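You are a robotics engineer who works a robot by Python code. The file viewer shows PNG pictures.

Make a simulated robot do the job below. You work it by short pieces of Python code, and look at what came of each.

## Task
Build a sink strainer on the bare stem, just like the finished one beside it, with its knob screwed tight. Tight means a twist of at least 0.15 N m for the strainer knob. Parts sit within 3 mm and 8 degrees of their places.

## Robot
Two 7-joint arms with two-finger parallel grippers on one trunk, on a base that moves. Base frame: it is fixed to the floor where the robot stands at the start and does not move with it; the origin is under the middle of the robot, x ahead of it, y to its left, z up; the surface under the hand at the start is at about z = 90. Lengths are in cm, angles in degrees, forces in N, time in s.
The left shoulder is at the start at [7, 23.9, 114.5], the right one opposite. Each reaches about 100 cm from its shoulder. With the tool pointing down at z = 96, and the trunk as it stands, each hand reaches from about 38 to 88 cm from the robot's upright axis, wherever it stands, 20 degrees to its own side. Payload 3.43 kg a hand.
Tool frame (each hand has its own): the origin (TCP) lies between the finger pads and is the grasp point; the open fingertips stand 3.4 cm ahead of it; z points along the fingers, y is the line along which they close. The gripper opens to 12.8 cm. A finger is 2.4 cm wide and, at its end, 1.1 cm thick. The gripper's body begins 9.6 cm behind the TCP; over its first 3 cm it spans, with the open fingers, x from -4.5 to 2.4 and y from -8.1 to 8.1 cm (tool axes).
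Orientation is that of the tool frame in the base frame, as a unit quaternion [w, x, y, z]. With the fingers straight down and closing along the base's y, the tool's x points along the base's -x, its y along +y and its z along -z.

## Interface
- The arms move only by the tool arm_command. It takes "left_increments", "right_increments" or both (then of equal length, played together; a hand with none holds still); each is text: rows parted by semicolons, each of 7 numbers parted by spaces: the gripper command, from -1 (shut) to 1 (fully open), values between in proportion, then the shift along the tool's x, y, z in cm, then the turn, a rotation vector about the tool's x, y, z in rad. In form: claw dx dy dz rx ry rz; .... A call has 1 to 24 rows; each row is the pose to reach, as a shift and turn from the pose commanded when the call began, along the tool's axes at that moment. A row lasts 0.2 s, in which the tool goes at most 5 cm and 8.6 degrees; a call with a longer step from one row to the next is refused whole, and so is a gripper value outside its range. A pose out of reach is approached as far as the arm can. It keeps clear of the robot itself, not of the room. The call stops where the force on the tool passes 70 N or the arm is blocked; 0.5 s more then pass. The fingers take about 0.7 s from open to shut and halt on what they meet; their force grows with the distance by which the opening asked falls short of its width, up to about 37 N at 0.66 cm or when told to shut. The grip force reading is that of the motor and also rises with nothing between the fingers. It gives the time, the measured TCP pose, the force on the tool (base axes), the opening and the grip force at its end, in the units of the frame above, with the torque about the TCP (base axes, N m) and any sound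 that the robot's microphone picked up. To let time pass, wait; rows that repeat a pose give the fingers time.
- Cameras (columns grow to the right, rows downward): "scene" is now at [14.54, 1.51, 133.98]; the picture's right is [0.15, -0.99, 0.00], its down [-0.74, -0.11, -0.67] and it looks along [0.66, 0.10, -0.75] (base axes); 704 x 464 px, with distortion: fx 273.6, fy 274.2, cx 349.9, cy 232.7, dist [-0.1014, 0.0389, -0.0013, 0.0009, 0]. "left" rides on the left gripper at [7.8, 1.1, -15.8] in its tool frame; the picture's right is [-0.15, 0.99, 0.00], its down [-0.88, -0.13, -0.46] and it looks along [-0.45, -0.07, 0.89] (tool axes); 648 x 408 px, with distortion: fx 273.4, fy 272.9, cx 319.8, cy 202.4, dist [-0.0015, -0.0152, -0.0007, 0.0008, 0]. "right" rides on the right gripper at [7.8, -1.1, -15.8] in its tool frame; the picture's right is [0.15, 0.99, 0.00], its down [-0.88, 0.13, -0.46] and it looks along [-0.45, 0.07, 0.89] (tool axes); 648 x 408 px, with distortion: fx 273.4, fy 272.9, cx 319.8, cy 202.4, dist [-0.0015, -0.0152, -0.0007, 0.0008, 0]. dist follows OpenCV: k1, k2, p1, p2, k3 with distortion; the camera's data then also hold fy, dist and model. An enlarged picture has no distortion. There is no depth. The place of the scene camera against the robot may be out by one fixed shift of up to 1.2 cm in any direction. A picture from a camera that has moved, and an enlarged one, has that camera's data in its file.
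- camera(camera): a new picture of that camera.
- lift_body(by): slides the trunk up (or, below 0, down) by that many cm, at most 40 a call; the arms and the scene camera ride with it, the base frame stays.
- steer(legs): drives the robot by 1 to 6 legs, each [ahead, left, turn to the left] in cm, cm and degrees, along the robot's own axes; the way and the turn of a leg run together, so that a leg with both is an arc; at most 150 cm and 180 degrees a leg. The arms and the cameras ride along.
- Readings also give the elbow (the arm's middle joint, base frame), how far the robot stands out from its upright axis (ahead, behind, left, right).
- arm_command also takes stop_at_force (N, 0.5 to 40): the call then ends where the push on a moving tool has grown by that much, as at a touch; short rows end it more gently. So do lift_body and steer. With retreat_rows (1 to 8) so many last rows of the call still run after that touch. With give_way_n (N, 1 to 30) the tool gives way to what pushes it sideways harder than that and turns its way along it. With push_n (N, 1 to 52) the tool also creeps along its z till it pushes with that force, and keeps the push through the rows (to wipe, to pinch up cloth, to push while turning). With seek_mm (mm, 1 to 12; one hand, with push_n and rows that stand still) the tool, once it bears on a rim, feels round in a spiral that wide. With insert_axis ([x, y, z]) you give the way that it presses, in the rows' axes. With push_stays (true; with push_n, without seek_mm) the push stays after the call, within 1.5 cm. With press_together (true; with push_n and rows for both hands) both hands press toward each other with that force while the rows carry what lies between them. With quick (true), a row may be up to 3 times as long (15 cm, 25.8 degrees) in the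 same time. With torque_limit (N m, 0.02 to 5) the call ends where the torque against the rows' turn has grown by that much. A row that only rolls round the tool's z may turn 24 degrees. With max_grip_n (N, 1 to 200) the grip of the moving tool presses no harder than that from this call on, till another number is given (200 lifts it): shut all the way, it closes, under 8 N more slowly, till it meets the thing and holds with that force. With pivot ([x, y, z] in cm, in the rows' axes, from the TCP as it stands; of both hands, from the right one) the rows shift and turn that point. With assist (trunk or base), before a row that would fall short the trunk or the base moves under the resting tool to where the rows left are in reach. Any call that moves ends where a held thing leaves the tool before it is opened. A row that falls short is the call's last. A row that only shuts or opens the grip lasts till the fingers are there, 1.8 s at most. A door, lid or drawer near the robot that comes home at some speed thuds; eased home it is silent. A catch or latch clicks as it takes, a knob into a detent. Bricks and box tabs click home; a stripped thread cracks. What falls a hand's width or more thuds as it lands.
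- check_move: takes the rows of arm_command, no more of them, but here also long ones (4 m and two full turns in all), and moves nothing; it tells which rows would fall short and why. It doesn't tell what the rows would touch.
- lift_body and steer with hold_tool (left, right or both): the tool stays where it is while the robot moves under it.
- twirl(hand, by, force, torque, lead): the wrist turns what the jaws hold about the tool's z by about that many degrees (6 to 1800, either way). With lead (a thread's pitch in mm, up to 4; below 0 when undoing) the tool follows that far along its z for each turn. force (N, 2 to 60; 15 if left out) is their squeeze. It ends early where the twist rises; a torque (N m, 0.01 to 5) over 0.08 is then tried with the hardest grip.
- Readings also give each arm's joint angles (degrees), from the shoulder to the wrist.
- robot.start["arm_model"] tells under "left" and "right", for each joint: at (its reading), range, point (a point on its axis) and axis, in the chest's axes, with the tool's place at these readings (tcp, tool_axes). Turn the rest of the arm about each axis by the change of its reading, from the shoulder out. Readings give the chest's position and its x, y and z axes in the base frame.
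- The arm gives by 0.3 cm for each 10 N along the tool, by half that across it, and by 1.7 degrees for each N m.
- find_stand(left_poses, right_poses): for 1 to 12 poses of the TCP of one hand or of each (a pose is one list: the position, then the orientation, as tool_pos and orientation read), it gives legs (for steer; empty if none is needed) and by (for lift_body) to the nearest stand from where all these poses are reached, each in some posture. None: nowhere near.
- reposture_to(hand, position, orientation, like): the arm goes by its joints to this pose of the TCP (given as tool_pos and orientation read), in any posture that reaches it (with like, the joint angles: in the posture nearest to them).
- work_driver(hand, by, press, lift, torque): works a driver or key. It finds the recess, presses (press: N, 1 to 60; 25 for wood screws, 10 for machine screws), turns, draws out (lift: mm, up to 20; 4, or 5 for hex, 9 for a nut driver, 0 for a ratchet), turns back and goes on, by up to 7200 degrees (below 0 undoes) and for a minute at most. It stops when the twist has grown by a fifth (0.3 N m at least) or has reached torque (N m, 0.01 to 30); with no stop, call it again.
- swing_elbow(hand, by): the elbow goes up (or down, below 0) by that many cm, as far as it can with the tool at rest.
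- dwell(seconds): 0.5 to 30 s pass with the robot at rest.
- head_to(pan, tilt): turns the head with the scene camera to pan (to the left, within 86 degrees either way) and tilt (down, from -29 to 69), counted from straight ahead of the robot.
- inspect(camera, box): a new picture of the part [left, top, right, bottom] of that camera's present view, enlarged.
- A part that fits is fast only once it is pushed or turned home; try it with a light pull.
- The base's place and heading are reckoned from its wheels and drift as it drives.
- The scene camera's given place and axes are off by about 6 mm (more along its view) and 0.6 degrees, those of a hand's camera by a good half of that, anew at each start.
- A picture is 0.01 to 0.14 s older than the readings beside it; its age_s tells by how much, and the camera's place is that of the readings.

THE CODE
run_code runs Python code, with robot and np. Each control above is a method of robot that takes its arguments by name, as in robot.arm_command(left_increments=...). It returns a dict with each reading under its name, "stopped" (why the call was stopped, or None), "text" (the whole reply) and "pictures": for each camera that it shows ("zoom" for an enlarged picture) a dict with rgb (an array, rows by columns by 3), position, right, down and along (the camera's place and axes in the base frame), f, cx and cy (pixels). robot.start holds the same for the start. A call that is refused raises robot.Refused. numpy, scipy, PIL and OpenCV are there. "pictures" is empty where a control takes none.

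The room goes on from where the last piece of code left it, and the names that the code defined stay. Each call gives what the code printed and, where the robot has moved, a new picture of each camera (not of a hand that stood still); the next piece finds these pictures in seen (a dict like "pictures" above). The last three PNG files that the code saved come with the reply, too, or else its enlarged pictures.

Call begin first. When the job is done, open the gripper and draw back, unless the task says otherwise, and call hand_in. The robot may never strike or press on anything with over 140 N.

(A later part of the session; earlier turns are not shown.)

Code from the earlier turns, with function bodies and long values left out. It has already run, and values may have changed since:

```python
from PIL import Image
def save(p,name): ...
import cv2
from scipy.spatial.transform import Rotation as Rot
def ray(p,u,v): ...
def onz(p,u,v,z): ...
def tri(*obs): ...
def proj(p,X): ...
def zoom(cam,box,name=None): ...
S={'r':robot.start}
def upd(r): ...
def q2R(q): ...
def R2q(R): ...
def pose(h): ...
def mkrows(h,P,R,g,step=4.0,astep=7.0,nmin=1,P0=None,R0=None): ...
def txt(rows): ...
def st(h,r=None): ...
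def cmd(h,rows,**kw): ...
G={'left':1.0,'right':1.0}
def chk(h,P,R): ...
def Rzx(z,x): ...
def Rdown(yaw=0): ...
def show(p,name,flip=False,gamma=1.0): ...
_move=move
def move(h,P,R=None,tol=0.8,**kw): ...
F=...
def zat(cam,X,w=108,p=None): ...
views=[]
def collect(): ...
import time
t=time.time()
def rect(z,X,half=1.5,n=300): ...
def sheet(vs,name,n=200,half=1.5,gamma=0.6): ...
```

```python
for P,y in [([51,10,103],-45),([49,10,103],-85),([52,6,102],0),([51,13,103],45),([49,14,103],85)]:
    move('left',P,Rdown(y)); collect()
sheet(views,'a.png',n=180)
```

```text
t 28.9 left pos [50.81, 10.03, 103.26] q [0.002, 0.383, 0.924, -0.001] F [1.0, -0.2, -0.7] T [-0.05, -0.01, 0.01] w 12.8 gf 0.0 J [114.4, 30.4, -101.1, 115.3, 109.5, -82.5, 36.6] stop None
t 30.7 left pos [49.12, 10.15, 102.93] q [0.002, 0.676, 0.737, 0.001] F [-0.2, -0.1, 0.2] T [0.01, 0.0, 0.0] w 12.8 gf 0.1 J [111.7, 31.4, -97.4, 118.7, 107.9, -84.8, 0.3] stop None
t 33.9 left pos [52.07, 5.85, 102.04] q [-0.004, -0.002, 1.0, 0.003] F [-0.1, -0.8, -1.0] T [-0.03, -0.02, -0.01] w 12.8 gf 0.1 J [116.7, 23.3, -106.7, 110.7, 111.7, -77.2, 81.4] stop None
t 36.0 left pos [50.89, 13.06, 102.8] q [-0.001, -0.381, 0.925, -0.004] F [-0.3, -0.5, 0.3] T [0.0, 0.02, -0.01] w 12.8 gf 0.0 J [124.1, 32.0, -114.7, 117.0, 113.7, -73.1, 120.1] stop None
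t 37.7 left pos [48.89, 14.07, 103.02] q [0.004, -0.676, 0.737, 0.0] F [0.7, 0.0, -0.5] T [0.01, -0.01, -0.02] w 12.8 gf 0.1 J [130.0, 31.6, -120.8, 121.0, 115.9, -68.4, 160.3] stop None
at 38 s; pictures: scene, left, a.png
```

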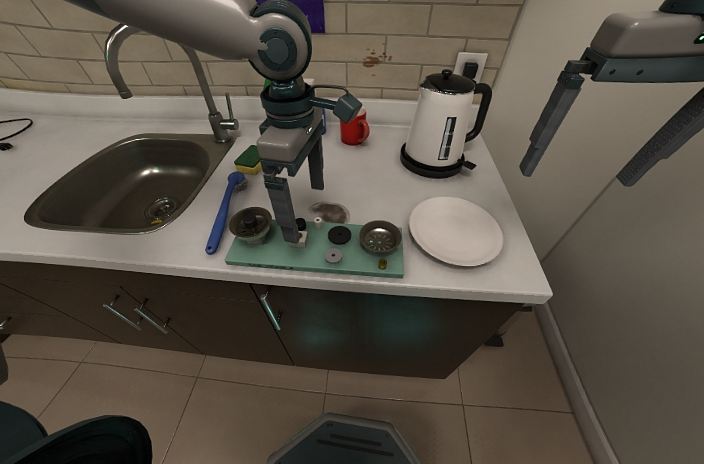

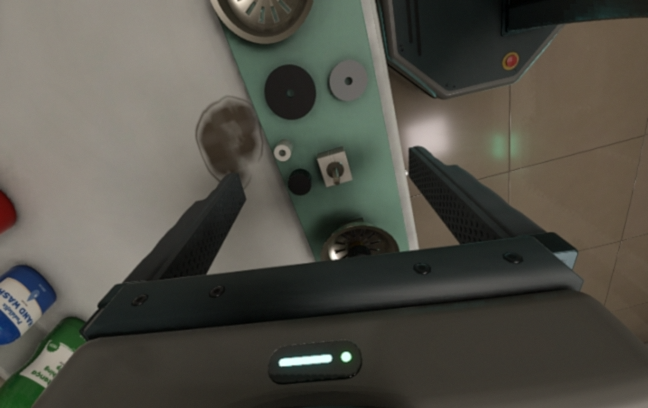

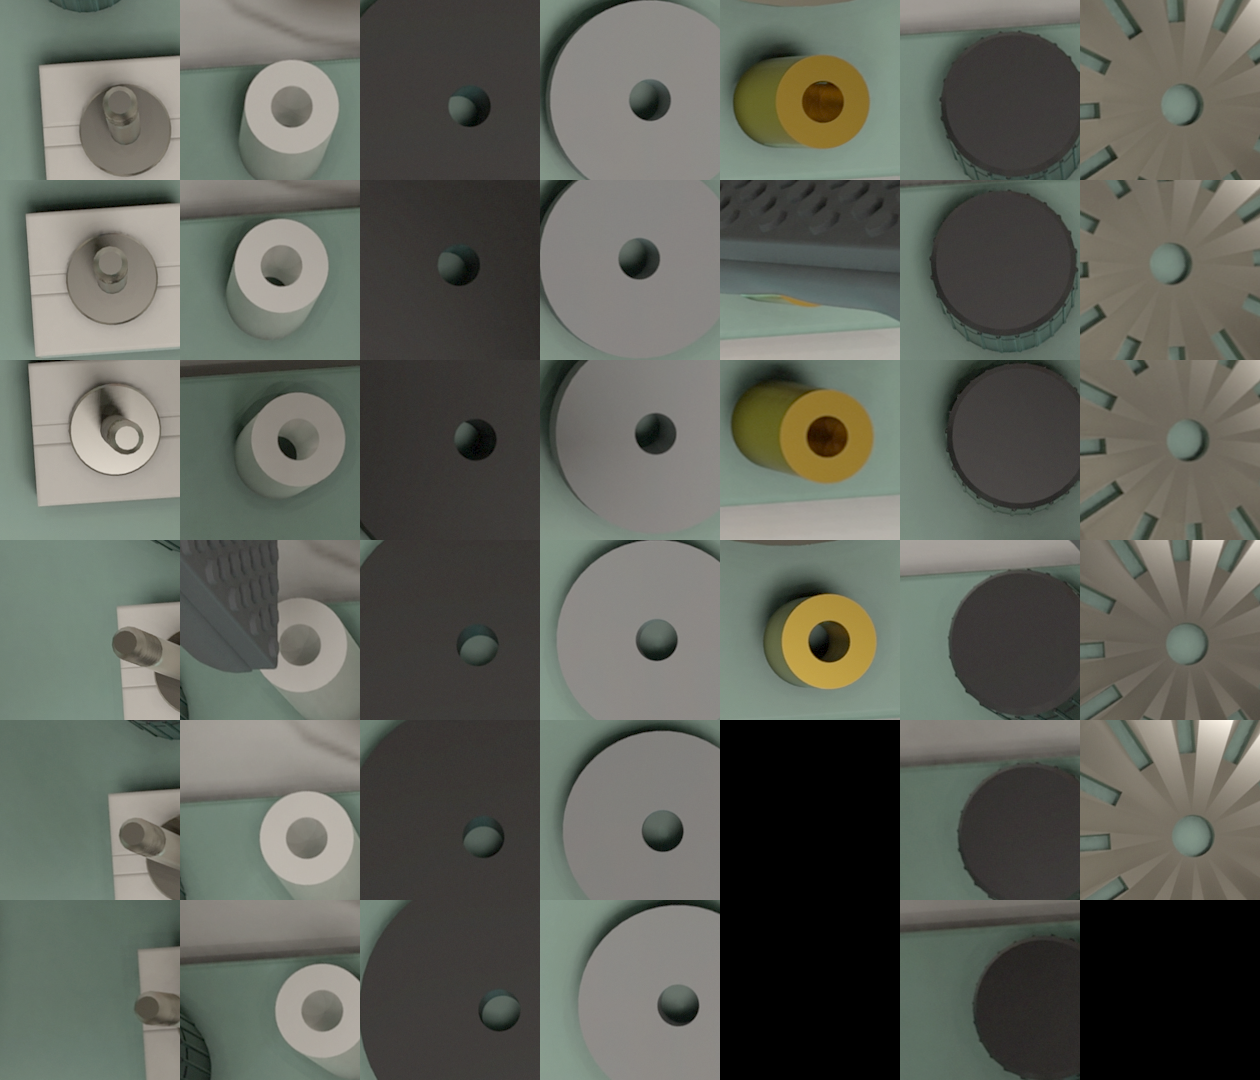

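```python
from scipy.optimize import least_squares
from scipy.ndimage import map_coordinates, gaussian_filter
def fitcirc(z,X,r0,dr=0.06,it=3,angs=None,fixr=False):
    X=np.array(X,float).copy()
    im=gaussian_filter(np.asarray(z['rgb']).astype(float),(0.8,0.8,0))
    th=np.linspace(0,2*np.pi,120,endpoint=False) if angs is None else np.radians(angs)
    for k in range(it):
        rr=np.linspace(r0-dr,r0+dr,41)
        pts=np.stack([X[0]+np.outer(np.cos(th),rr),X[1]+np.outer(np.sin(th),rr),np.full((len(th),41),X[2])],-1)
        c=pts-z['position'];zz=c@z['along']
        u=z['f']*(c@z['right'])/zz+z['cx'];v=z.get('fy',z['f'])*(c@z['down'])/zz+z['cy']
        val=np.stack([map_coordinates(im[...,i],[v,u],order=1,mode='nearest') for i in range(3)],-1)
        g=np.linalg.norm(np.gradient(val,axis=1),axis=-1)
        j=g.argmax(1); w=g.max(1); w=np.minimum(w/np.median(w),1)
        e=pts[np.arange(len(th)),j,:2]
        f=lambda a:w*(np.linalg.norm(e-a[:2],axis=1)-(r0 if fixr else a[2]))
        s=least_squares(f,[X[0],X[1],r0],loss='cauchy',f_scale=0.008)
        X[:2]=s.x[:2]
        if not fixr: r0=s.x[2]
    return X,r0,np.median(np.abs(s.fun))
init={0:dict(stem=(119,101),white=(291,106),black=(469,105),grey=(650,99),brass=(823,102),knob=(1013,100),basket=(1182,104)),
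1:dict(stem=(110,261),white=(281,265),black=(458,264),grey=(639,258),knob=(1004,262),basket=(1170,263)),
2:dict(stem=(126,437),white=(298,439),black=(475,439),grey=(655,433),brass=(827,436),knob=(1022,435),basket=(1188,439)),
3:dict(stem=(127,642),white=(299,645),black=(477,645),grey=(656,639),brass=(829,641),knob=(1022,642),basket=(1186,644)),
4:dict(stem=(134,835),white=(306,838),black=(483,836),grey=(662,830),knob=(1031,834),basket=(1192,835)),
5:dict(stem=(149,1007),white=(322,1010),black=(499,1010),grey=(678,1005),knob=(1046,1008))}
rad=dict(stem=0.19,white=0.35,black=0.35,grey=0.35,brass=0.35,knob=1.12,basket=0.35)
obs=[]
for i,d in init.items():
    for k,(u,v) in d.items():
        X=F[k]+np.array([-(v%180-89.5)/60,-(u%180-89.5)/60,0])
        z=views[i]['z'][k]
        X2,r,e=fitcirc(z,X,rad[k],dr=0.045)
        print(i,k,np.round(X2,3),np.round(X2-X,3),round(r,3),round(e,4))
        c=X2-z['position']; obs.append((i,k,np.array([c@z['right'],c@z['down']])/(c@z['along']),z))
```

```text
0 stem [47.95 16.62 96.68] [-0.01 -0.01  0.  ] 0.193 0.0021
0 white [52.41 13.71 93.83] [-0.01 -0.01  0.  ] 0.347 0.0021
0 black [50.39  8.89 92.49] [-0.01 -0.01  0.  ] 0.348 0.0021
0 grey [45.1   9.08 92.46] [-0.01  0.01  0.  ] 0.348 0.0018
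0 brass [44.61 -0.28 92.74] [0.01 0.01 0.  ] 0.35 0.0021
0 knob [51.86 17.5  93.3 ] [ 0.01 -0.01  0.  ] 1.156 0.009
0 basket [50.21  0.7  91.58] [-0.01  0.    0.  ] 0.35 0.0034
1 stem [48.26 16.78 96.68] [-0.03  0.    0.  ] 0.193 0.0018
1 white [52.76 13.88 93.83] [-0.01 -0.    0.  ] 0.347 0.0021
1 black [50.74  9.07 92.49] [-0.01 -0.01  0.  ] 0.349 0.0024
1 grey [45.46  9.26 92.46] [-0.01  0.01  0.  ] 0.346 0.002
1 knob [52.2  17.68 93.3 ] [0.04 0.02 0.  ] 1.147 0.0062
1 basket [50.56  0.89 91.58] [-0.   -0.01  0.  ] 0.349 0.003
2 stem [48.35 16.5  96.68] [-0.01 -0.01  0.  ] 0.196 0.0017
2 white [52.87 13.6  93.83] [0. 0. 0.] 0.347 0.0019
2 black [50.83  8.79 92.49] [-0.01 -0.    0.  ] 0.348 0.0024
2 grey [45.54  8.98 92.46] [-0.01 -0.    0.  ] 0.345 0.002
2 brass [45.03 -0.35 92.74] [-0.    0.01  0.  ] 0.345 0.0022
2 knob [52.27 17.4  93.3 ] [-0.    0.04  0.  ] 1.124 0.002
2 basket [50.62  0.6  91.58] [-0.01  0.    0.  ] 0.349 0.0037
3 stem [47.92 16.54 96.68] [-0.03  0.05  0.  ] 0.217 0.0058
3 white [52.44 13.57 93.83] [ 0.01 -0.01  0.  ] 0.35 0.0021
3 black [50.41  8.76 92.49] [ 0.01 -0.    0.  ] 0.351 0.0023
3 grey [45.1   8.96 92.46] [-0.01 -0.    0.  ] 0.35 0.0011
3 brass [44.62 -0.38 92.74] [-0.  0.  0.] 0.349 0.002
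3 knob [51.87 17.43 93.3 ] [0.05 0.07 0.  ] 1.153 0.0091
3 basket [50.23  0.62 91.58] [ 0.01 -0.02  0.  ] 0.352 0.0041
4 stem [47.72 16.42 96.68] [-0.    0.04  0.  ] 0.222 0.0068
4 white [52.22 13.46 93.83] [ 0.01 -0.01  0.  ] 0.347 0.0019
4 black [50.21  8.66 92.49] [-0.01 -0.    0.  ] 0.349 0.0022
4 grey [44.92  8.87 92.46] [-0.01 -0.    0.  ] 0.348 0.0013
4 knob [51.6 17.3 93.3] [-0.02  0.09  0.  ] 1.149 0.0073
4 basket [50.03  0.52 91.58] [-0.01 -0.01  0.  ] 0.352 0.0023
5 stem [47.85 16.16 96.68] [-0.01  0.04  0.  ] 0.193 0.004
5 white [52.34 13.2  93.83] [-0.01  0.    0.  ] 0.347 0.002
5 black [50.32  8.4  92.49] [-0.  0.  0.] 0.348 0.0024
5 grey [45.01  8.61 92.46] [0. 0. 0.] 0.349 0.0014
5 knob [51.74 17.02 93.3 ] [0.02 0.06 0.  ] 1.121 0.0052
at 38 s; pictures: none, as the robot has not moved
```

```python
def corr(z,c):
    Rc=np.stack([z['right'],z['down'],z['along']],1)
    Rn=Rc@Rot.from_rotvec(c[3:6]).as_matrix()
    o=dict(z); o['position']=np.array(z['position'])+Rc@c[:3]; o['right'],o['down'],o['along']=Rn.T
    return o
names=list(F)
use=[o for o in obs if o[1]!='knob' or o[0] in(2,5)]
use=[o for o in use if not(o[1]=='stem' and o[0] in(3,4))]
def res(a,prior=True):
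    out=[]
    for i,k,xy,z in use:
        zc=corr(z,a[:6]); j=names.index(k); c=a[6+3*j:9+3*j]-zc['position']; d=c@zc['along']
        out+=list((np.array([c@zc['right'],c@zc['down']])/d-xy)*d)
    if prior: out+=list(a[:3]/0.3*0.015)+list(a[3:6]/0.006*0.015)
    return np.array(out)
a0=np.concatenate([np.zeros(6)]+[F[k] for k in names])
s=least_squares(res,a0)
np.set_printoptions(precision=3,suppress=True)
print(s.x[:3],np.degrees(s.x[3:6]),'rms',np.sqrt(np.mean(res(s.x,False)**2)))
cov=np.linalg.inv(s.jac.T@s.jac)*0.015**2; sd=np.sqrt(np.diag(cov))
for j,k in enumerate(names): print(k,s.x[6+3*j:9+3*j],sd[6+3*j:9+3*j])
for o,r in zip(use,res(s.x,False).reshape(-1,2)): print(o[0],o[1],r)
CL=s.x[:6].copy()
F2={k:s.x[6+3*j:9+3*j].copy() for j,k in enumerate(names)}
```

```text
[-0.154 -0.41   1.022] [-0.182 -0.198 -0.134] rms 0.046467434757308794
stem [48.131 16.393 95.41 ] [0.009 0.013 0.262]
white [52.696 13.43  92.355] [0.01  0.008 0.262]
black [50.638  8.546 91.04 ] [0.009 0.008 0.263]
grey [45.268  8.745 91.051] [0.008 0.009 0.263]
brass [44.753 -0.704 91.471] [0.016 0.031 0.27 ]
knob [52.043 17.227 92.064] [0.014 0.014 0.262]
basket [50.421  0.323 90.298] [0.017 0.022 0.271]
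0 stem [0.026 0.016]
0 white [0.032 0.002]
0 black [ 0.042 -0.004]
0 grey [ 0.04  -0.002]
0 brass [-0.002 -0.018]
0 basket [ 0.051 -0.012]
1 stem [-0.108  0.052]
1 white [-0.122  0.044]
1 black [-0.123  0.04 ]
1 grey [-0.127  0.034]
1 basket [-0.136  0.027]
2 stem [ 0.037 -0.068]
2 white [ 0.043 -0.066]
2 black [ 0.053 -0.053]
2 grey [ 0.042 -0.056]
2 brass [0.026 0.011]
2 knob [0.028 0.005]
2 basket [ 0.056 -0.034]
3 white [0.024 0.   ]
3 black [0.033 0.005]
3 grey [0.035 0.017]
3 brass [ 0.01  -0.007]
3 basket [ 0.036 -0.001]
4 white [-0.031  0.036]
4 black [-0.029  0.027]
4 grey [-0.032  0.025]
4 basket [-0.035  0.014]
5 stem [0.016 0.019]
5 white [ 0.032 -0.015]
5 black [ 0.029 -0.018]
5 grey [ 0.026 -0.019]
5 knob [ 0.029 -0.003]
at 38 s; pictures: none, as the robot has not moved
```

```python
def bundle(use,nv,zfix=None):
    nf=len(names)
    def res(a,prior=True):
        out=[];pv=a[6+3*nf:].reshape(nv,6)
        for i,k,xy,z in use:
            zc=corr(z,a[:6]+pv[i]); j=names.index(k); c=a[6+3*j:9+3*j]-zc['position']; d=c@zc['along']
            out+=list((np.array([c@zc['right'],c@zc['down']])/d-xy)*d/0.005)
        if prior:
            out+=list(a[:3]/0.25)+list(a[3:6]/0.005)+list((pv/np.array([.05,.05,.05,.0015,.0015,.0015])).ravel())
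            if zfix: out+=[(a[6+3*names.index(zfix[0])+2]-zfix[1])/0.03]
        return np.array(out)
    s=least_squares(res,np.concatenate([np.zeros(6)]+[F[k] for k in names]+[np.zeros(6*nv)]),loss='soft_l1',f_scale=2)
    print(s.x[:3],np.degrees(s.x[3:6]),'rms',0.005*np.sqrt(np.mean(res(s.x,False)**2)))
    FF={k:s.x[6+3*j:9+3*j].copy() for j,k in enumerate(names)}
    for k in FF: print(k,FF[k])
    print(s.x[6+3*nf:].reshape(nv,6)*[1,1,1,57.3,57.3,57.3])
    return s.x[:6].copy(),FF
CL,F2=bundle(use,6)
def gw(w): return w/12.8*2-1
move('left',[50.64,8.6,103],Rdown(25),g=gw(5.6))
move('left',[50.64,8.6,98.5],Rdown(25),step=2,hold=2)
```

```text
[-0.2    0.038  0.032] [-0.241 -0.125 -0.027] rms 0.0018112100779811655
stem [48.113 16.403 96.345]
white [52.702 13.424 93.356]
black [50.628  8.527 92.049]
grey [45.243  8.734 92.057]
brass [44.739 -0.71  92.447]
knob [52.082 17.299 92.885]
basket [50.401  0.301 91.337]
[[ 0.016  0.    -0.005 -0.015  0.056  0.012]
 [-0.096  0.068  0.011  0.04  -0.091  0.027]
 [ 0.019 -0.053 -0.033 -0.027  0.042 -0.019]
 [ 0.028 -0.024  0.054 -0.007 -0.021 -0.006]
 [-0.025  0.02  -0.023 -0.019 -0.024 -0.008]
 [ 0.025 -0.005  0.002  0.009  0.02  -0.009]]
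t 40.1 left pos [50.68, 8.37, 103.08] q [-0.001, -0.216, 0.976, 0.002] F [-0.2, 0.8, 1.1] T [0.02, 0.01, -0.02] w 5.66 gf 0.0 J [120.5, 26.5, -109.5, 114.4, 113.4, -75.4, 105.1] stop None
t 41.2 left pos [50.75, 8.75, 98.52] q [-0.003, -0.216, 0.976, -0.002] F [0.6, -0.2, -0.6] T [-0.01, -0.01, -0.01] w 5.66 gf 0.0 J [117.3, 26.7, -112.7, 116.6, 108.4, -71.0, 107.0] stop None
at 41 s; pictures: scene, left
```

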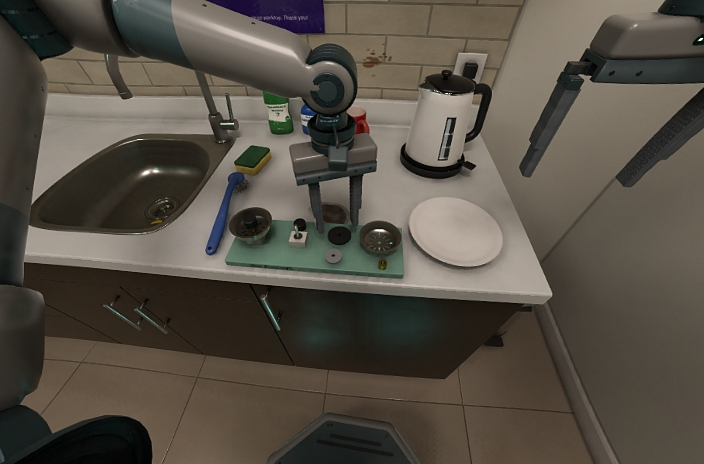

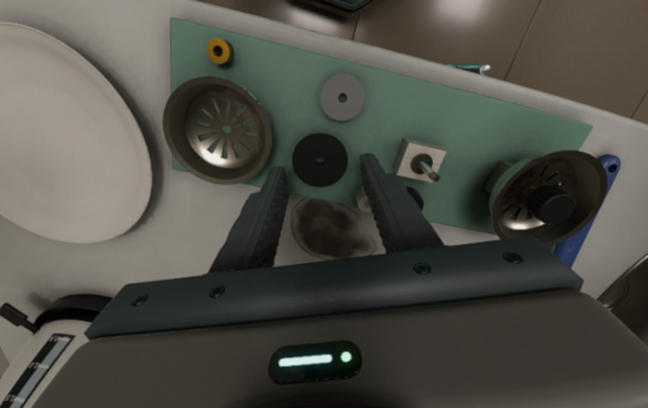

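```python
def findcirc(z,X,r0,search=0.35):
    # coarse search by radial gradient score, then fine fit
    n=240; half=r0+search+0.15; im=gaussian_filter(rect(z,X,half,n).astype(float),(1,1,0)); px=2*half/n
    gi,gj=np.gradient(im,axis=(0,1))
    th=np.linspace(0,2*np.pi,48,endpoint=False); m=int(search/px)
    ii,jj=np.meshgrid(np.arange(-m,m+1),np.arange(-m,m+1),indexing='ij'); sc=np.zeros(ii.shape)
    for t in th:
        a=np.round(ii+(n-1)/2+r0/px*np.cos(t)).astype(int); b=np.round(jj+(n-1)/2+r0/px*np.sin(t)).astype(int)
        sc+=np.sqrt(np.linalg.norm(gi[a,b]*np.cos(t)+gj[a,b]*np.sin(t),axis=-1))
    k=np.unravel_index(sc.argmax(),sc.shape)
    return fitcirc(z,np.array(X)+[-ii[k]*px,-jj[k]*px,0],r0,dr=0.04)
def camtool(p):
    # tool pose from the (finer) camera data
    Rc=np.stack([p['right'],p['down'],p['along']],1)
    R=Rc@RCT.T
    return np.array(p['position'])-R@PCT,R
Rs=[];Ps=[]
for d in views:
    p=d['p'];P,R=d['pose'];Rs.append(R.T@np.stack([p['right'],p['down'],p['along']],1));Ps.append(R.T@(p['position']-P))
RCT=Rot.from_matrix(np.array(Rs)).mean().as_matrix();PCT=np.mean(Ps,0);print(PCT,np.std(Ps,0))
def locate(lm,verbose=True):
    p=robot.camera(camera='left')['pictures']['left']; pc=corr(p,CL)
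    offs=[];ims=[]
    for k in lm:
        z=zat('left',F2[k],108,pc)
        if z is None: continue
        z=corr(z,CL); X,r,e=findcirc(z,F2[k],rad[k]); ims.append(rect(z,X,1.2,200))
        if verbose: print(' ',k,'off',(F2[k]-X)[:2],'r %.3f e %.4f'%(r,e))
        if e<0.005 and abs(r-rad[k])<0.02: offs.append(F2[k]-X)
    off=np.median(offs,0)
    P,R=camtool(p)
    print('off',off,'tool in map',P+off,'tool z axis',R[:,2])
    Image.fromarray(((np.hstack(ims)/255.)**0.6*255).astype(np.uint8)).save('lm.png')
    return P+off,R,off,p
def rel(h,d,rv=(0,0,0),g=None,n=1,hold=1,quiet=False,**kw):
    R=pose(h)[1]
    if g is None:g=G[h]
    G[h]=g
    dl=R.T@np.array(d,float); rl=R.T@np.array(rv,float)
    rows=[[g,*(dl*(i+1)/n),*(rl*(i+1)/n)] for i in range(n)]
    r=cmd(h,rows+[rows[-1]]*hold,**kw)
    if not quiet: st(h)
    return r
P,R,off,p=locate(['black','grey','brass','basket'])
d=F2['black']-P
rel('left',[d[0],d[1],-2.3],n=3)
P,R,off,p=locate(['black','grey','brass','basket'])
```

```text
[  7.777   1.145 -15.835] [0.085 0.097 0.068]
  black off [0.302 0.045] r 0.330 e 0.0056
  grey off [ 0.046 -0.017] r 0.353 e 0.0015
  brass off [ 0.043 -0.066] r 0.353 e 0.0018
  basket off [ 0.079 -0.06 ] r 0.351 e 0.0034
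off [ 0.046 -0.06   0.   ] tool in map [50.773  8.831 98.336] tool z axis [-0.004 -0.005 -1.   ]
t 42.3 left pos [50.48, 8.45, 96.18] q [-0.003, -0.216, 0.976, -0.002] F [0.9, -1.3, -0.5] T [0.02, 0.0, 0.02] w 5.66 gf 0.0 J [115.3, 26.0, -113.6, 117.4, 105.7, -69.4, 108.8] stop None
  black off [0.055 0.052] r 0.358 e 0.0019
  grey off [0.074 0.057] r 0.356 e 0.0014
  brass off [0.063 0.082] r 0.356 e 0.0000
  basket off [0.063 0.062] r 0.342 e 0.0077
off [0.063 0.057 0.   ] tool in map [50.475  8.558 96.297] tool z axis [-0.003 -0.006 -1.   ]
at 42 s; pictures: scene, left, lm.png
```

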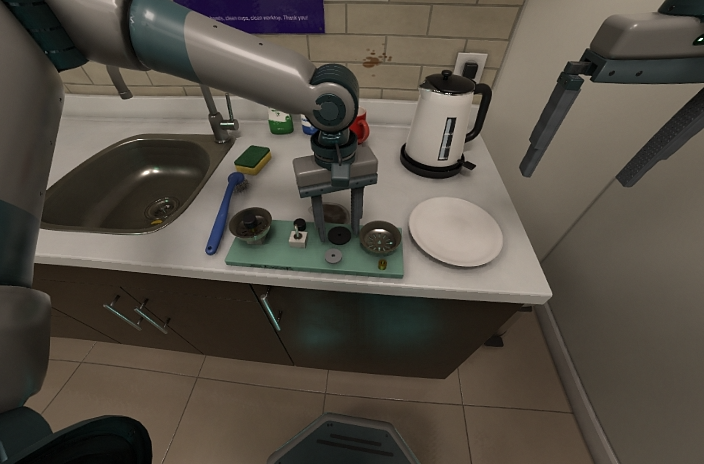

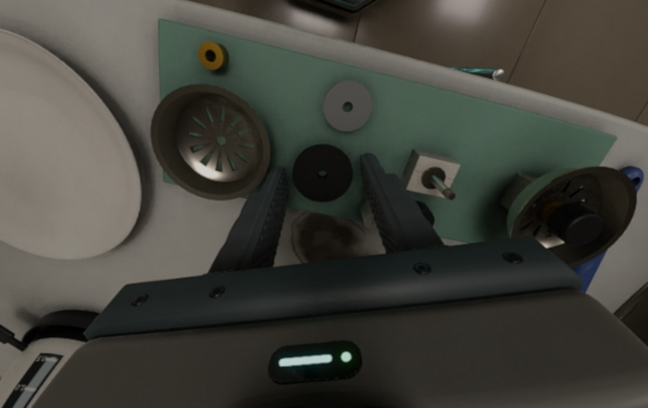

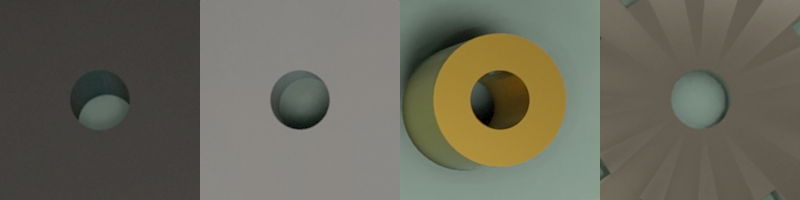

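```python
collect()
r=rel('left',[0.14,-0.03,-2.0],n=14,hold=0,stop_at_force=3)
print(r['text'])
P,R,off,p=locate(['black','grey','brass','basket'])
```

```text
t 45.0 left pos [50.58, 8.61, 94.98] q [-0.003, -0.216, 0.976, -0.002] F [0.5, -0.4, -0.6] T [-0.03, 0.03, 0.01] w 5.66 gf 0.1 J [114.2, 25.9, -114.2, 117.4, 104.2, -68.7, 109.3] stop stopped in row 11 (left hand): the force on the tool changed by as much as was asked; the commanded pose now lies on the row's line, as far along as the tool got
time: 45.0
left_tool_pos: [50.58, 8.61, 94.98]
left_orientation: [-0.003, -0.216, 0.976, -0.002]
left_force: [0.5, -0.4, -0.6]
left_torque: [-0.03, 0.03, 0.01]
left_grip_width: 5.66
left_gripper_force: 0.1
left_joint angles: [114.2, 25.9, -114.2, 117.4, 104.2, -68.7, 109.3]
left_elbow: [43.85, 39.68, 130.06]
right_tool_pos: [49.79, -26.28, 115.22]
right_orientation: [0.0, -0.002, 1.0, 0.0]
right_force: [-0.4, -0.4, -0.4]
right_torque: [-0.03, 0.01, -0.02]
right_grip_width: 12.8
right_gripper_force: 0.0
right_joint angles: [130.2, 49.0, -104.5, 112.2, -60.2, 95.7, -118.8]
right_elbow: [30.78, -54.15, 134.23]
left joints allow a turn about the tool's z of: [280.0, -80.0]
trunk travel left (down, up): [-63.1, 30.9]
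robot x, y, heading: [0.19, 0.29, -0.2]
stands out: [55.6, 29.9, 47.6, 62.0]
chest position: [0.43, -0.15, 115.08]
chest axes: [[1.0, 0.0, -0.0039], [0.0, 1.0, 0.0007], [0.0039, -0.0007, 1.0]]
head pan, tilt: [8.7, 48.0]
stopped in row 11 (left hand): the force on the tool changed by as much as was asked; the commanded pose now lies on the row's line, as far along as the tool got
  black off [ 0.053 -0.054] r 0.356 e 0.0017
  grey off [ 0.046 -0.046] r 0.355 e 0.0013
  brass off [ 0.031 -0.064] r 0.354 e 0.0014
  basket off [ 0.067 -0.116] r 0.319 e 0.0047
off [ 0.046 -0.054  0.   ] tool in map [50.624  8.57  94.994] tool z axis [-0.005 -0.003 -1.   ]
at 45 s; pictures: scene, left, lm.png
```

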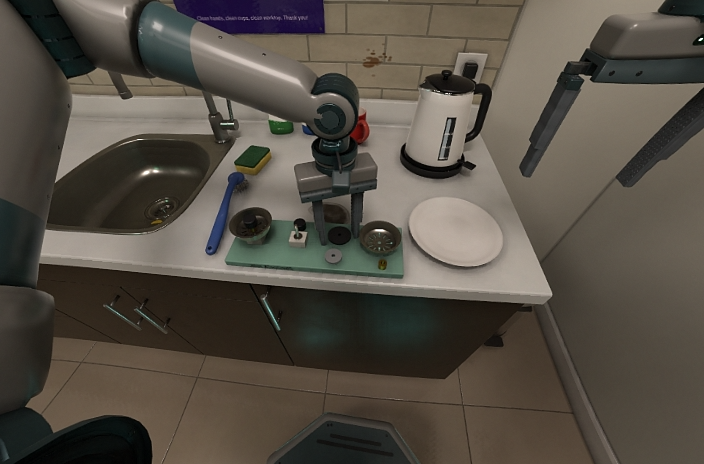

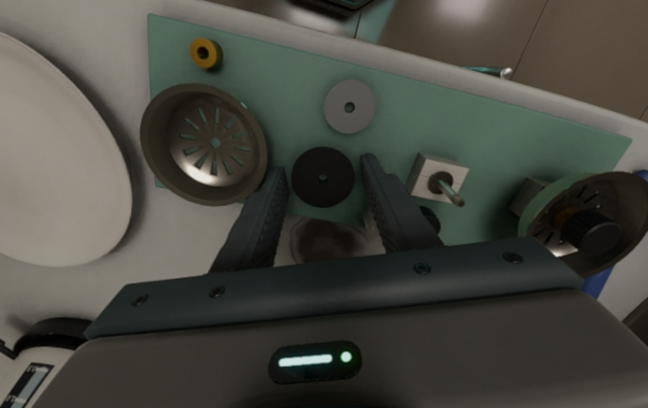

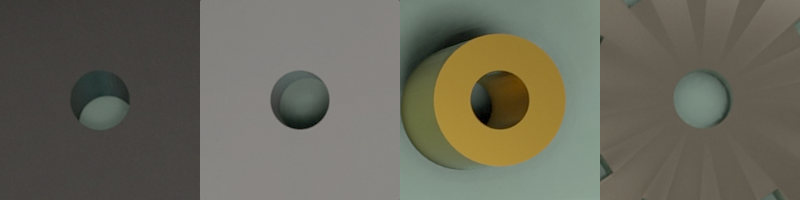

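```python
rel('left',[0,0,0.15])
collect()
for i in (6,7):
    for k in ['black','grey','brass','basket','stem']:
        z=views[i]['z'].get(k)
        if z is None: continue
        zc=corr(z,CL); X,r,e=findcirc(zc,F2[k],rad[k],0.2); print(i,k,X-F2[k],round(r,3),round(e,4))
        if e<0.0035 and abs(r-rad[k])<0.02:
            c=X-zc['position']; use.append((i,k,np.array([c@zc['right'],c@zc['down']])/(c@zc['along']),z))
CL,F2=bundle(use,8,('black',92.3))
for i in (0,2,6,7):
    for k,r0 in [('black',2.25),('grey',1.6),('brass',0.78),('knob',1.12)]:
        z=views[i]['z'].get(k)
        if z is None: continue
        zc=corr(z,CL); X,r,e=fitcirc(zc,F2[k],r0,dr=0.12); X1,r1,e1=findcirc(zc,F2[k],0.35,0.2); print(i,k,X-F2[k],round(r,3),round(e,4),'hole',X1-X,round(r1,3))
```

```text
t 45.6 left pos [50.5, 8.45, 95.24] q [-0.003, -0.216, 0.976, -0.002] F [0.7, 0.8, 0.2] T [0.0, 0.01, 0.01] w 5.66 gf 0.1 J [114.2, 25.8, -114.1, 117.5, 104.3, -68.8, 109.5] stop None
6 black [-0.058 -0.055  0.   ] 0.357 0.0019
6 grey [-0.074 -0.059  0.   ] 0.356 0.0007
6 brass [-0.064 -0.082  0.   ] 0.356 0.0007
6 basket [-0.064 -0.034  0.   ] 0.324 0.004
6 stem [-0.082 -0.039  0.   ] 0.196 0.002
7 black [-0.072 -0.051  0.   ] 0.355 0.0019
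7 grey [-0.047 -0.059  0.   ] 0.353 0.0014
7 brass [-0.029 -0.016  0.   ] 0.353 0.0007
7 basket [-0.08   0.029  0.   ] 0.318 0.0043
7 stem [-0.083 -0.11   0.   ] 0.195 0.002
[-0.2    0.178 -0.243] [-0.237 -0.152  0.054] rms 0.0016863571366773655
stem [48.11  16.402 96.594]
white [52.707 13.409 93.602]
black [50.622  8.504 92.296]
grey [45.224  8.718 92.303]
brass [44.709 -0.745 92.697]
knob [52.091 17.295 93.126]
basket [50.385  0.259 91.583]
[[ 0.016 -0.012 -0.012 -0.023  0.055 -0.01 ]
 [-0.108  0.063  0.007  0.031 -0.086  0.011]
 [ 0.018 -0.054 -0.034 -0.034  0.044 -0.035]
 [ 0.011 -0.038  0.05   0.004 -0.036 -0.029]
 [-0.031  0.006 -0.029 -0.    -0.025 -0.026]
 [ 0.033 -0.022 -0.002  0.02   0.016 -0.03 ]
 [ 0.008  0.029  0.082  0.006  0.023  0.063]
 [ 0.013  0.038 -0.057 -0.022 -0.01   0.067]]
0 black [-0.009 -0.036  0.   ] 2.39 0.0045 hole [ 0.004 -0.005  0.   ] 0.356
0 grey [-0.005 -0.037  0.   ] 1.693 0.0006 hole [ 0.001 -0.001  0.   ] 0.354
0 brass [-0.011 -0.037  0.   ] 0.795 0.0005 hole [ 0.001 -0.002  0.   ] 0.355
0 knob [-0.029 -0.043  0.   ] 1.237 0.0068 hole [0.103 0.132 0.   ] 0.349
2 black [-0.044 -0.034  0.   ] 2.389 0.0017 hole [ 0.001 -0.006  0.   ] 0.356
2 grey [-0.036 -0.039  0.   ] 1.693 0.0008 hole [-0.003 -0.002  0.   ] 0.352
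2 brass [-0.045 -0.025  0.   ] 0.795 0.0001 hole [-0.001 -0.007  0.   ] 0.351
2 knob [-0.039 -0.048  0.   ] 1.239 0.005 hole [-0.182  0.181  0.   ] 0.359
6 black [-0.035 -0.032  0.   ] 2.401 0.0041 hole [0.007 0.003 0.   ] 0.358
6 grey [-0.047 -0.03   0.   ] 1.7 0.0 hole [-0.001 -0.001  0.   ] 0.357
6 brass [-0.041 -0.06   0.   ] 0.8 0.0001 hole [-0.    -0.003  0.   ] 0.356
6 knob [-0.013  0.043  0.   ] 1.174 0.0451 hole [0.026 0.067 0.   ] 0.369
7 black [-0.049 -0.026  0.   ] 2.384 0.0033 hole [0.008 0.002 0.   ] 0.356
7 grey [-0.02 -0.03  0.  ] 1.688 0.0002 hole [-0.    -0.001  0.   ] 0.354
7 brass [-0.006  0.006  0.   ] 0.793 0.0001 hole [-0.001 -0.003  0.   ] 0.354
7 knob [-0.166  0.027  0.   ] 1.07 0.0395 hole [-0.016  0.176  0.   ] 0.357
at 46 s; pictures: scene, 147_zoom.png, 148_zoom.png, 149_zoom.png
```

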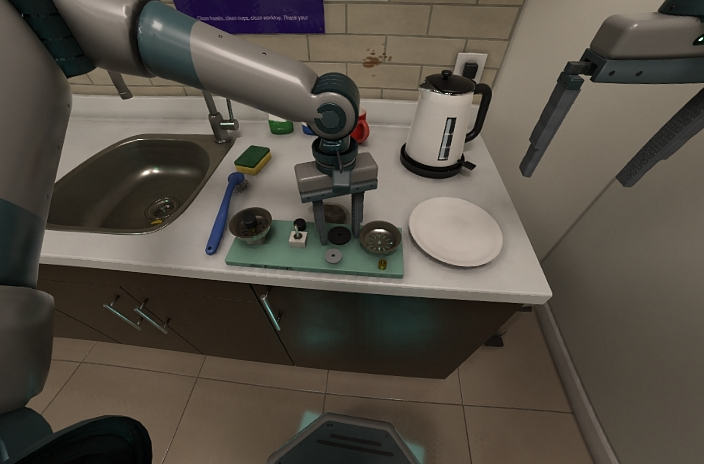

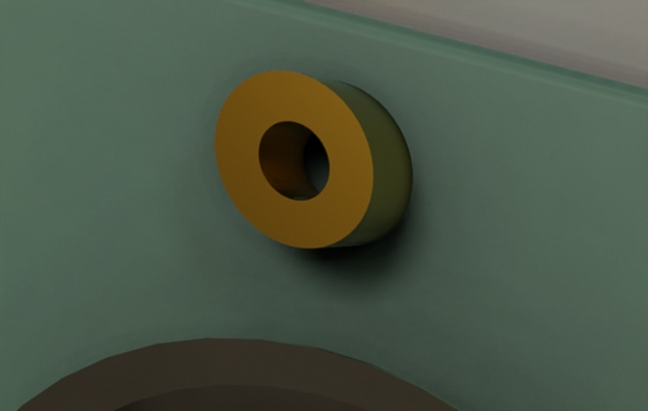

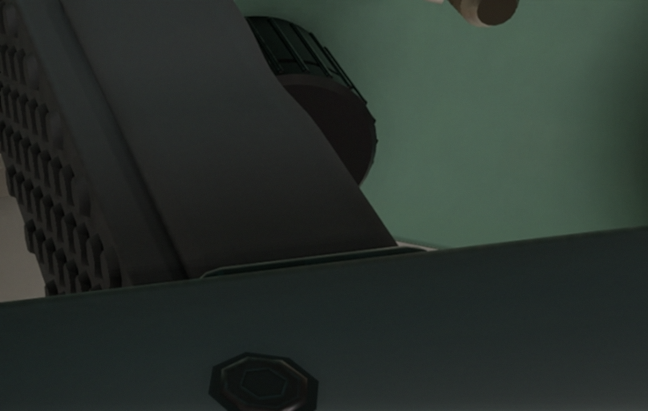

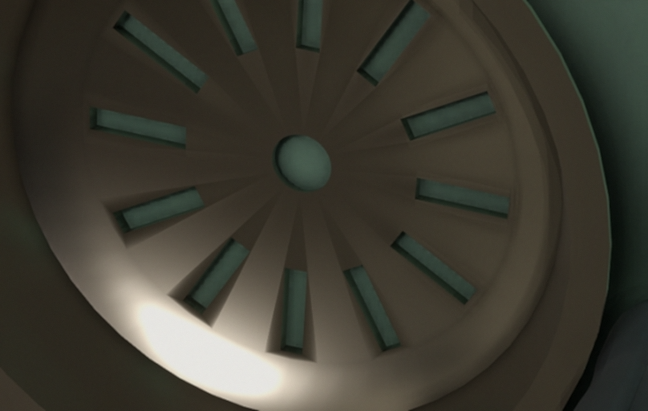

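```python
rad.update(white=0.357,black=0.357,grey=0.357,brass=0.357,basket=0.357,stem=0.195)
def pnp(lm,verbose=True,name='lm.png'):
    p=robot.camera(camera='left')['pictures']['left']; pc=corr(p,CL)
    ob=[];ims=[]
    for k in lm:
        z=zat('left',F2[k],108,pc)
        if z is None: continue
        z=corr(z,CL); X,r,e=findcirc(z,F2[k],rad[k],0.28); ims.append(rect(z,X,1.2,200))
        ok=e<0.004 and abs(r-rad[k])<0.015
        if verbose: print(' ',k,'off',(F2[k]-X)[:2],'r %.3f e %.4f'%(r,e),ok)
        if ok:
            c=X-z['position']; ob.append((k,np.array([c@z['right'],c@z['down']])/(c@z['along'])))
    def res(a):
        zc=corr(pc,a);out=[]
        for k,xy in ob:
            c=F2[k]-zc['position'];d=c@zc['along']
            out+=list((np.array([c@zc['right'],c@zc['down']])/d-xy)*d/0.008)
        return np.array(out+list(a[:3]/0.07)+list(a[3:]/0.0012))
    s=least_squares(res,np.zeros(6),loss='soft_l1',f_scale=2)
    if verbose: print('pnp',s.x[:3],np.degrees(s.x[3:]),'res',s.fun[:-6]*0.008)
    if ims: Image.fromarray(((np.hstack(ims)/255.)**0.6*255).astype(np.uint8)).save(name)
    S['pnp']=s.x; S['pc']=corr(pc,s.x)
    return S['pc']
def zc(X,w=108):
    return corr(corr(zat('left',X,w,S['pc']),CL),S['pnp'])
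def tocam(p,X): return np.stack([p['right'],p['down'],p['along']])@(np.array(X)-p['position'])
def fromcam(p,c): return np.stack([p['right'],p['down'],p['along']],1)@c+p['position']
rel('left',[0,0,0],g=-1,hold=3,max_grip_n=15)
pc=pnp(['grey','brass','stem'])
z=zc(F2['black']); X,r,e=findcirc(z,F2['black'],0.357); print(X,r,e, fitcirc(z,X,2.4))
held=tocam(pc,X); print(held)
show(z,'a.png',False,0.5)
```

```text
t 47.1 left pos [50.5, 8.47, 95.24] q [0.001, -0.216, 0.976, -0.001] F [1.5, -0.4, -0.3] T [0.02, -0.01, 0.01] w 4.67 gf 14.3 J [114.4, 25.7, -114.1, 117.6, 104.2, -68.9, 109.6] stop None
  grey off [-0.053 -0.018] r 0.357 e 0.0012 True
  brass off [-0.067  0.012] r 0.356 e 0.0015 True
  stem off [-0.043 -0.051] r 0.197 e 0.0019 True
pnp [-0.003 -0.059  0.026] [ 0.026 -0.014  0.093] res [-0.    -0.002  0.002 -0.002 -0.002  0.003]
[50.665  8.591 92.296] 0.3585033283407361 0.002025424614509788 (array([50.617,  8.574, 92.296]), np.float64(2.4400801937207373), np.float64(0.01192215248634463))
[ 0.317 -1.682 20.563]
at 47 s; pictures: scene, left, lm.png, a.png
```

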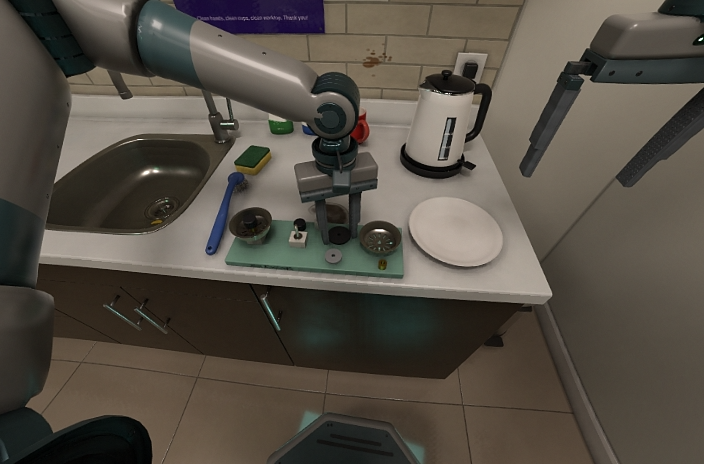

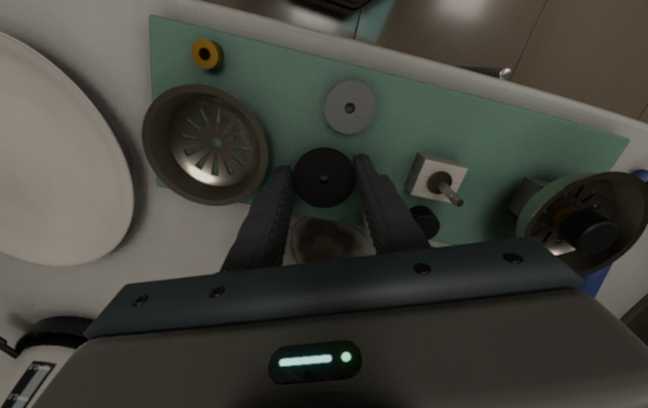

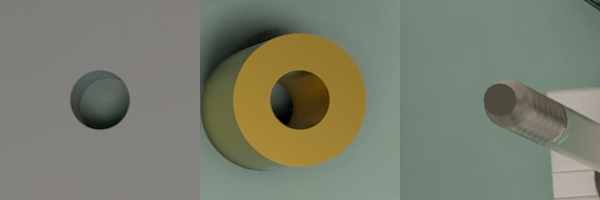

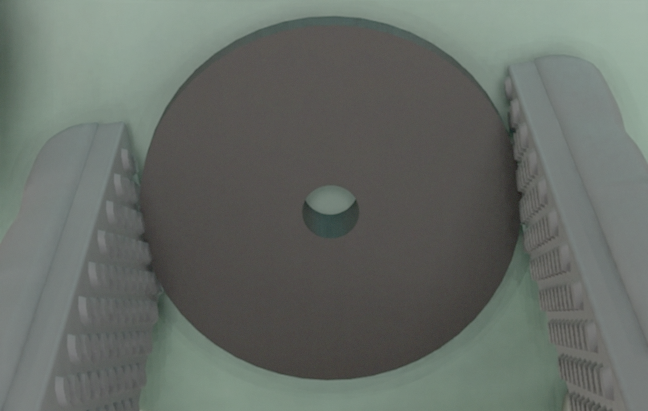

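```python
rel('left',[0,0,6.5],n=5)
d=F2['stem']-X
rel('left',[d[0],d[1],0],rv=[0,0,np.radians(15)],n=5,hold=2)
def check_hole(lm,r0=0.357):
    pc=pnp(lm); Xh=fromcam(pc,held); z=zc(Xh); X,r,e=findcirc(z,Xh,r0,0.15)
    print('held predicted',Xh,'seen',X,round(r,3),round(e,4),'to stem',F2['stem']-X,'toolz',camtool(pc)[1][:,2])
    show(z,'a.png',False,0.5); return X
X=check_hole(['grey','brass','white','basket'])
```

```text
t 48.6 left pos [50.78, 8.4, 101.72] q [0.001, -0.216, 0.976, -0.002] F [-0.6, -0.1, -0.1] T [-0.01, -0.05, 0.0] w 4.67 gf 14.2 J [118.9, 26.8, -109.7, 115.3, 111.2, -74.4, 106.2] stop None
t 50.7 left pos [48.05, 16.23, 101.78] q [0.001, -0.342, 0.94, -0.002] F [-0.3, -0.4, 0.7] T [0.0, -0.02, -0.01] w 4.67 gf 14.0 J [123.2, 37.7, -114.0, 123.8, 110.5, -74.0, 117.7] stop None
  grey off [0.039 0.037] r 0.355 e 0.0016 True
  brass off [0.045 0.028] r 0.356 e 0.0019 True
  white off [0.042 0.038] r 0.365 e 0.0069 False
  basket off [0.052 0.023] r 0.352 e 0.0041 False
pnp [0.012 0.046 0.005] [-0.014  0.01  -0.02 ] res [ 0.001 -0.    -0.001  0.001]
held predicted [48.14  16.445 98.891] seen [48.143 16.444 98.891] 0.358 0.002 to stem [-0.033 -0.042 -2.297] toolz [ 0.004 -0.004 -1.   ]
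at 51 s; pictures: scene, left, lm.png, a.png
```

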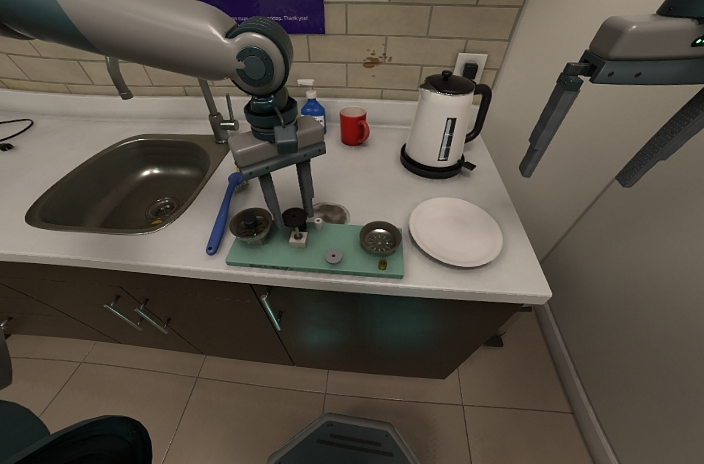

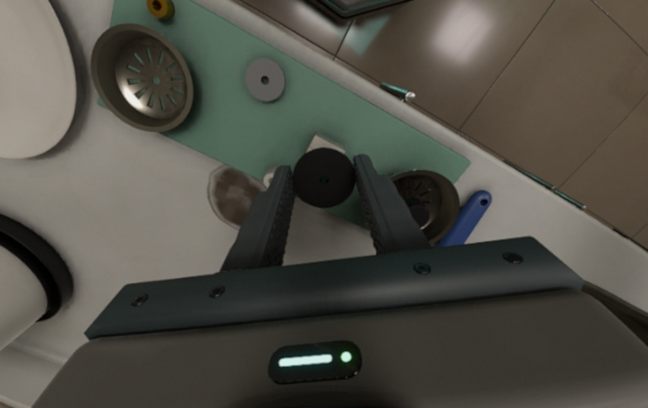

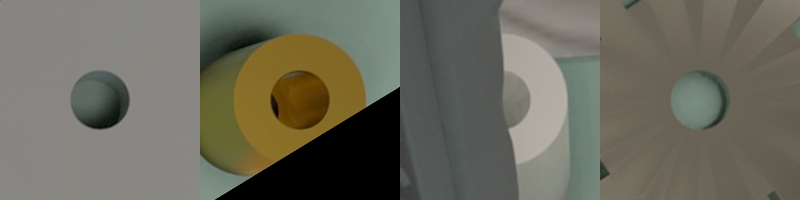

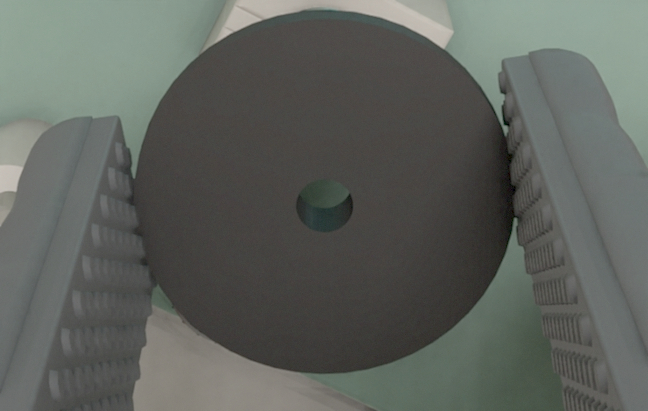

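```python
rel('left',[-0.033,-0.042,-1.3],n=4,hold=2)
X=check_hole(['grey','brass','basket'])
show(zat('scene',F2['stem']+[0,0.6,0],80),'b.png',False,0.6)
```

```text
t 51.9 left pos [48.01, 16.28, 100.46] q [0.001, -0.342, 0.94, -0.002] F [0.1, 1.1, 0.2] T [-0.01, 0.02, -0.01] w 4.67 gf 13.4 J [122.0, 37.6, -114.6, 124.5, 108.8, -73.0, 118.7] stop None
  grey off [-0.008  0.054] r 0.355 e 0.0018 True
  basket off [0.004 0.043] r 0.353 e 0.0048 False
pnp [0.041 0.014 0.014] [-0.007  0.016  0.005] res [0.001 0.   ]
held predicted [48.066 16.379 97.539] seen [48.069 16.377 97.539] 0.357 0.0025 to stem [ 0.041  0.024 -0.945] toolz [ 0.003 -0.004 -1.   ]
at 52 s; pictures: scene, left, lm.png, a.png, b.png
```

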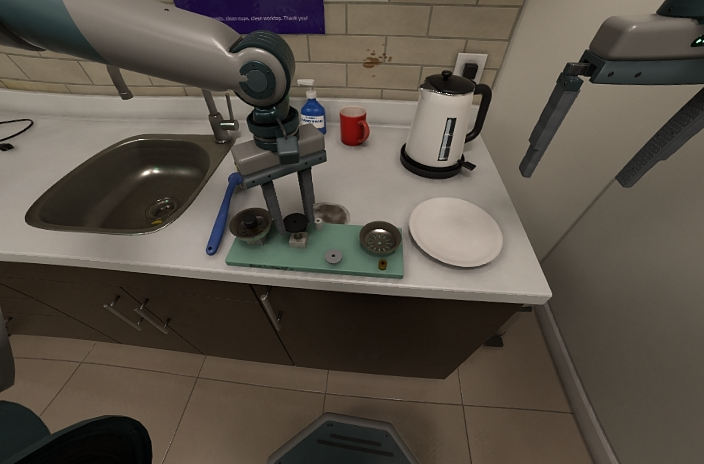

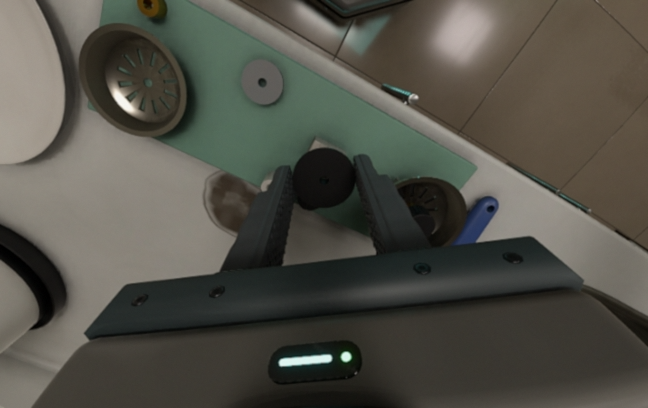

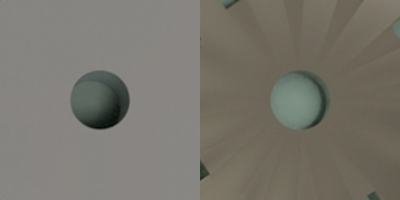

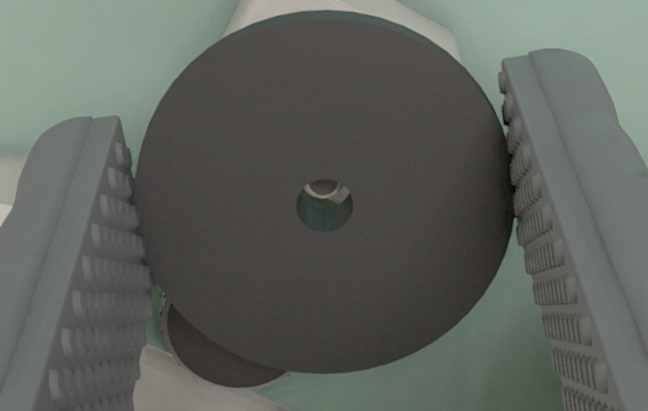

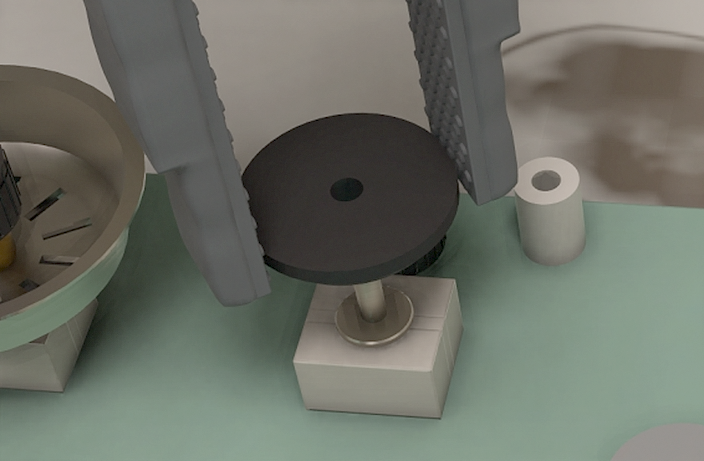

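```python
rel('left',[0.03,0.02,-1.3],n=10,hold=1,stop_at_force=4)
X=check_hole(['grey','white'])
show(zat('scene',F2['stem']+[0,0.6,0],80),'b.png',False,0.6)
```

```text
t 54.4 left pos [48.05, 16.23, 99.14] q [0.001, -0.342, 0.94, -0.002] F [0.1, -0.5, -0.9] T [0.01, -0.01, -0.02] w 4.67 gf 14.0 J [120.6, 37.4, -115.3, 124.8, 107.0, -72.0, 119.3] stop None
  grey off [-0.069  0.032] r 0.356 e 0.0018 True
  white off [-0.066 -0.017] r 0.375 e 0.0177 False
pnp [ 0.052 -0.037 -0.005] [0.014 0.017 0.01 ] res [ 0.001 -0.   ]
held predicted [48.146 16.399 96.198] seen [48.133 16.426 96.198] 0.324 0.0072 to stem [-0.023 -0.024  0.396] toolz [ 0.006 -0.006 -1.   ]
at 54 s; pictures: scene, left, lm.png, a.png, b.png
```

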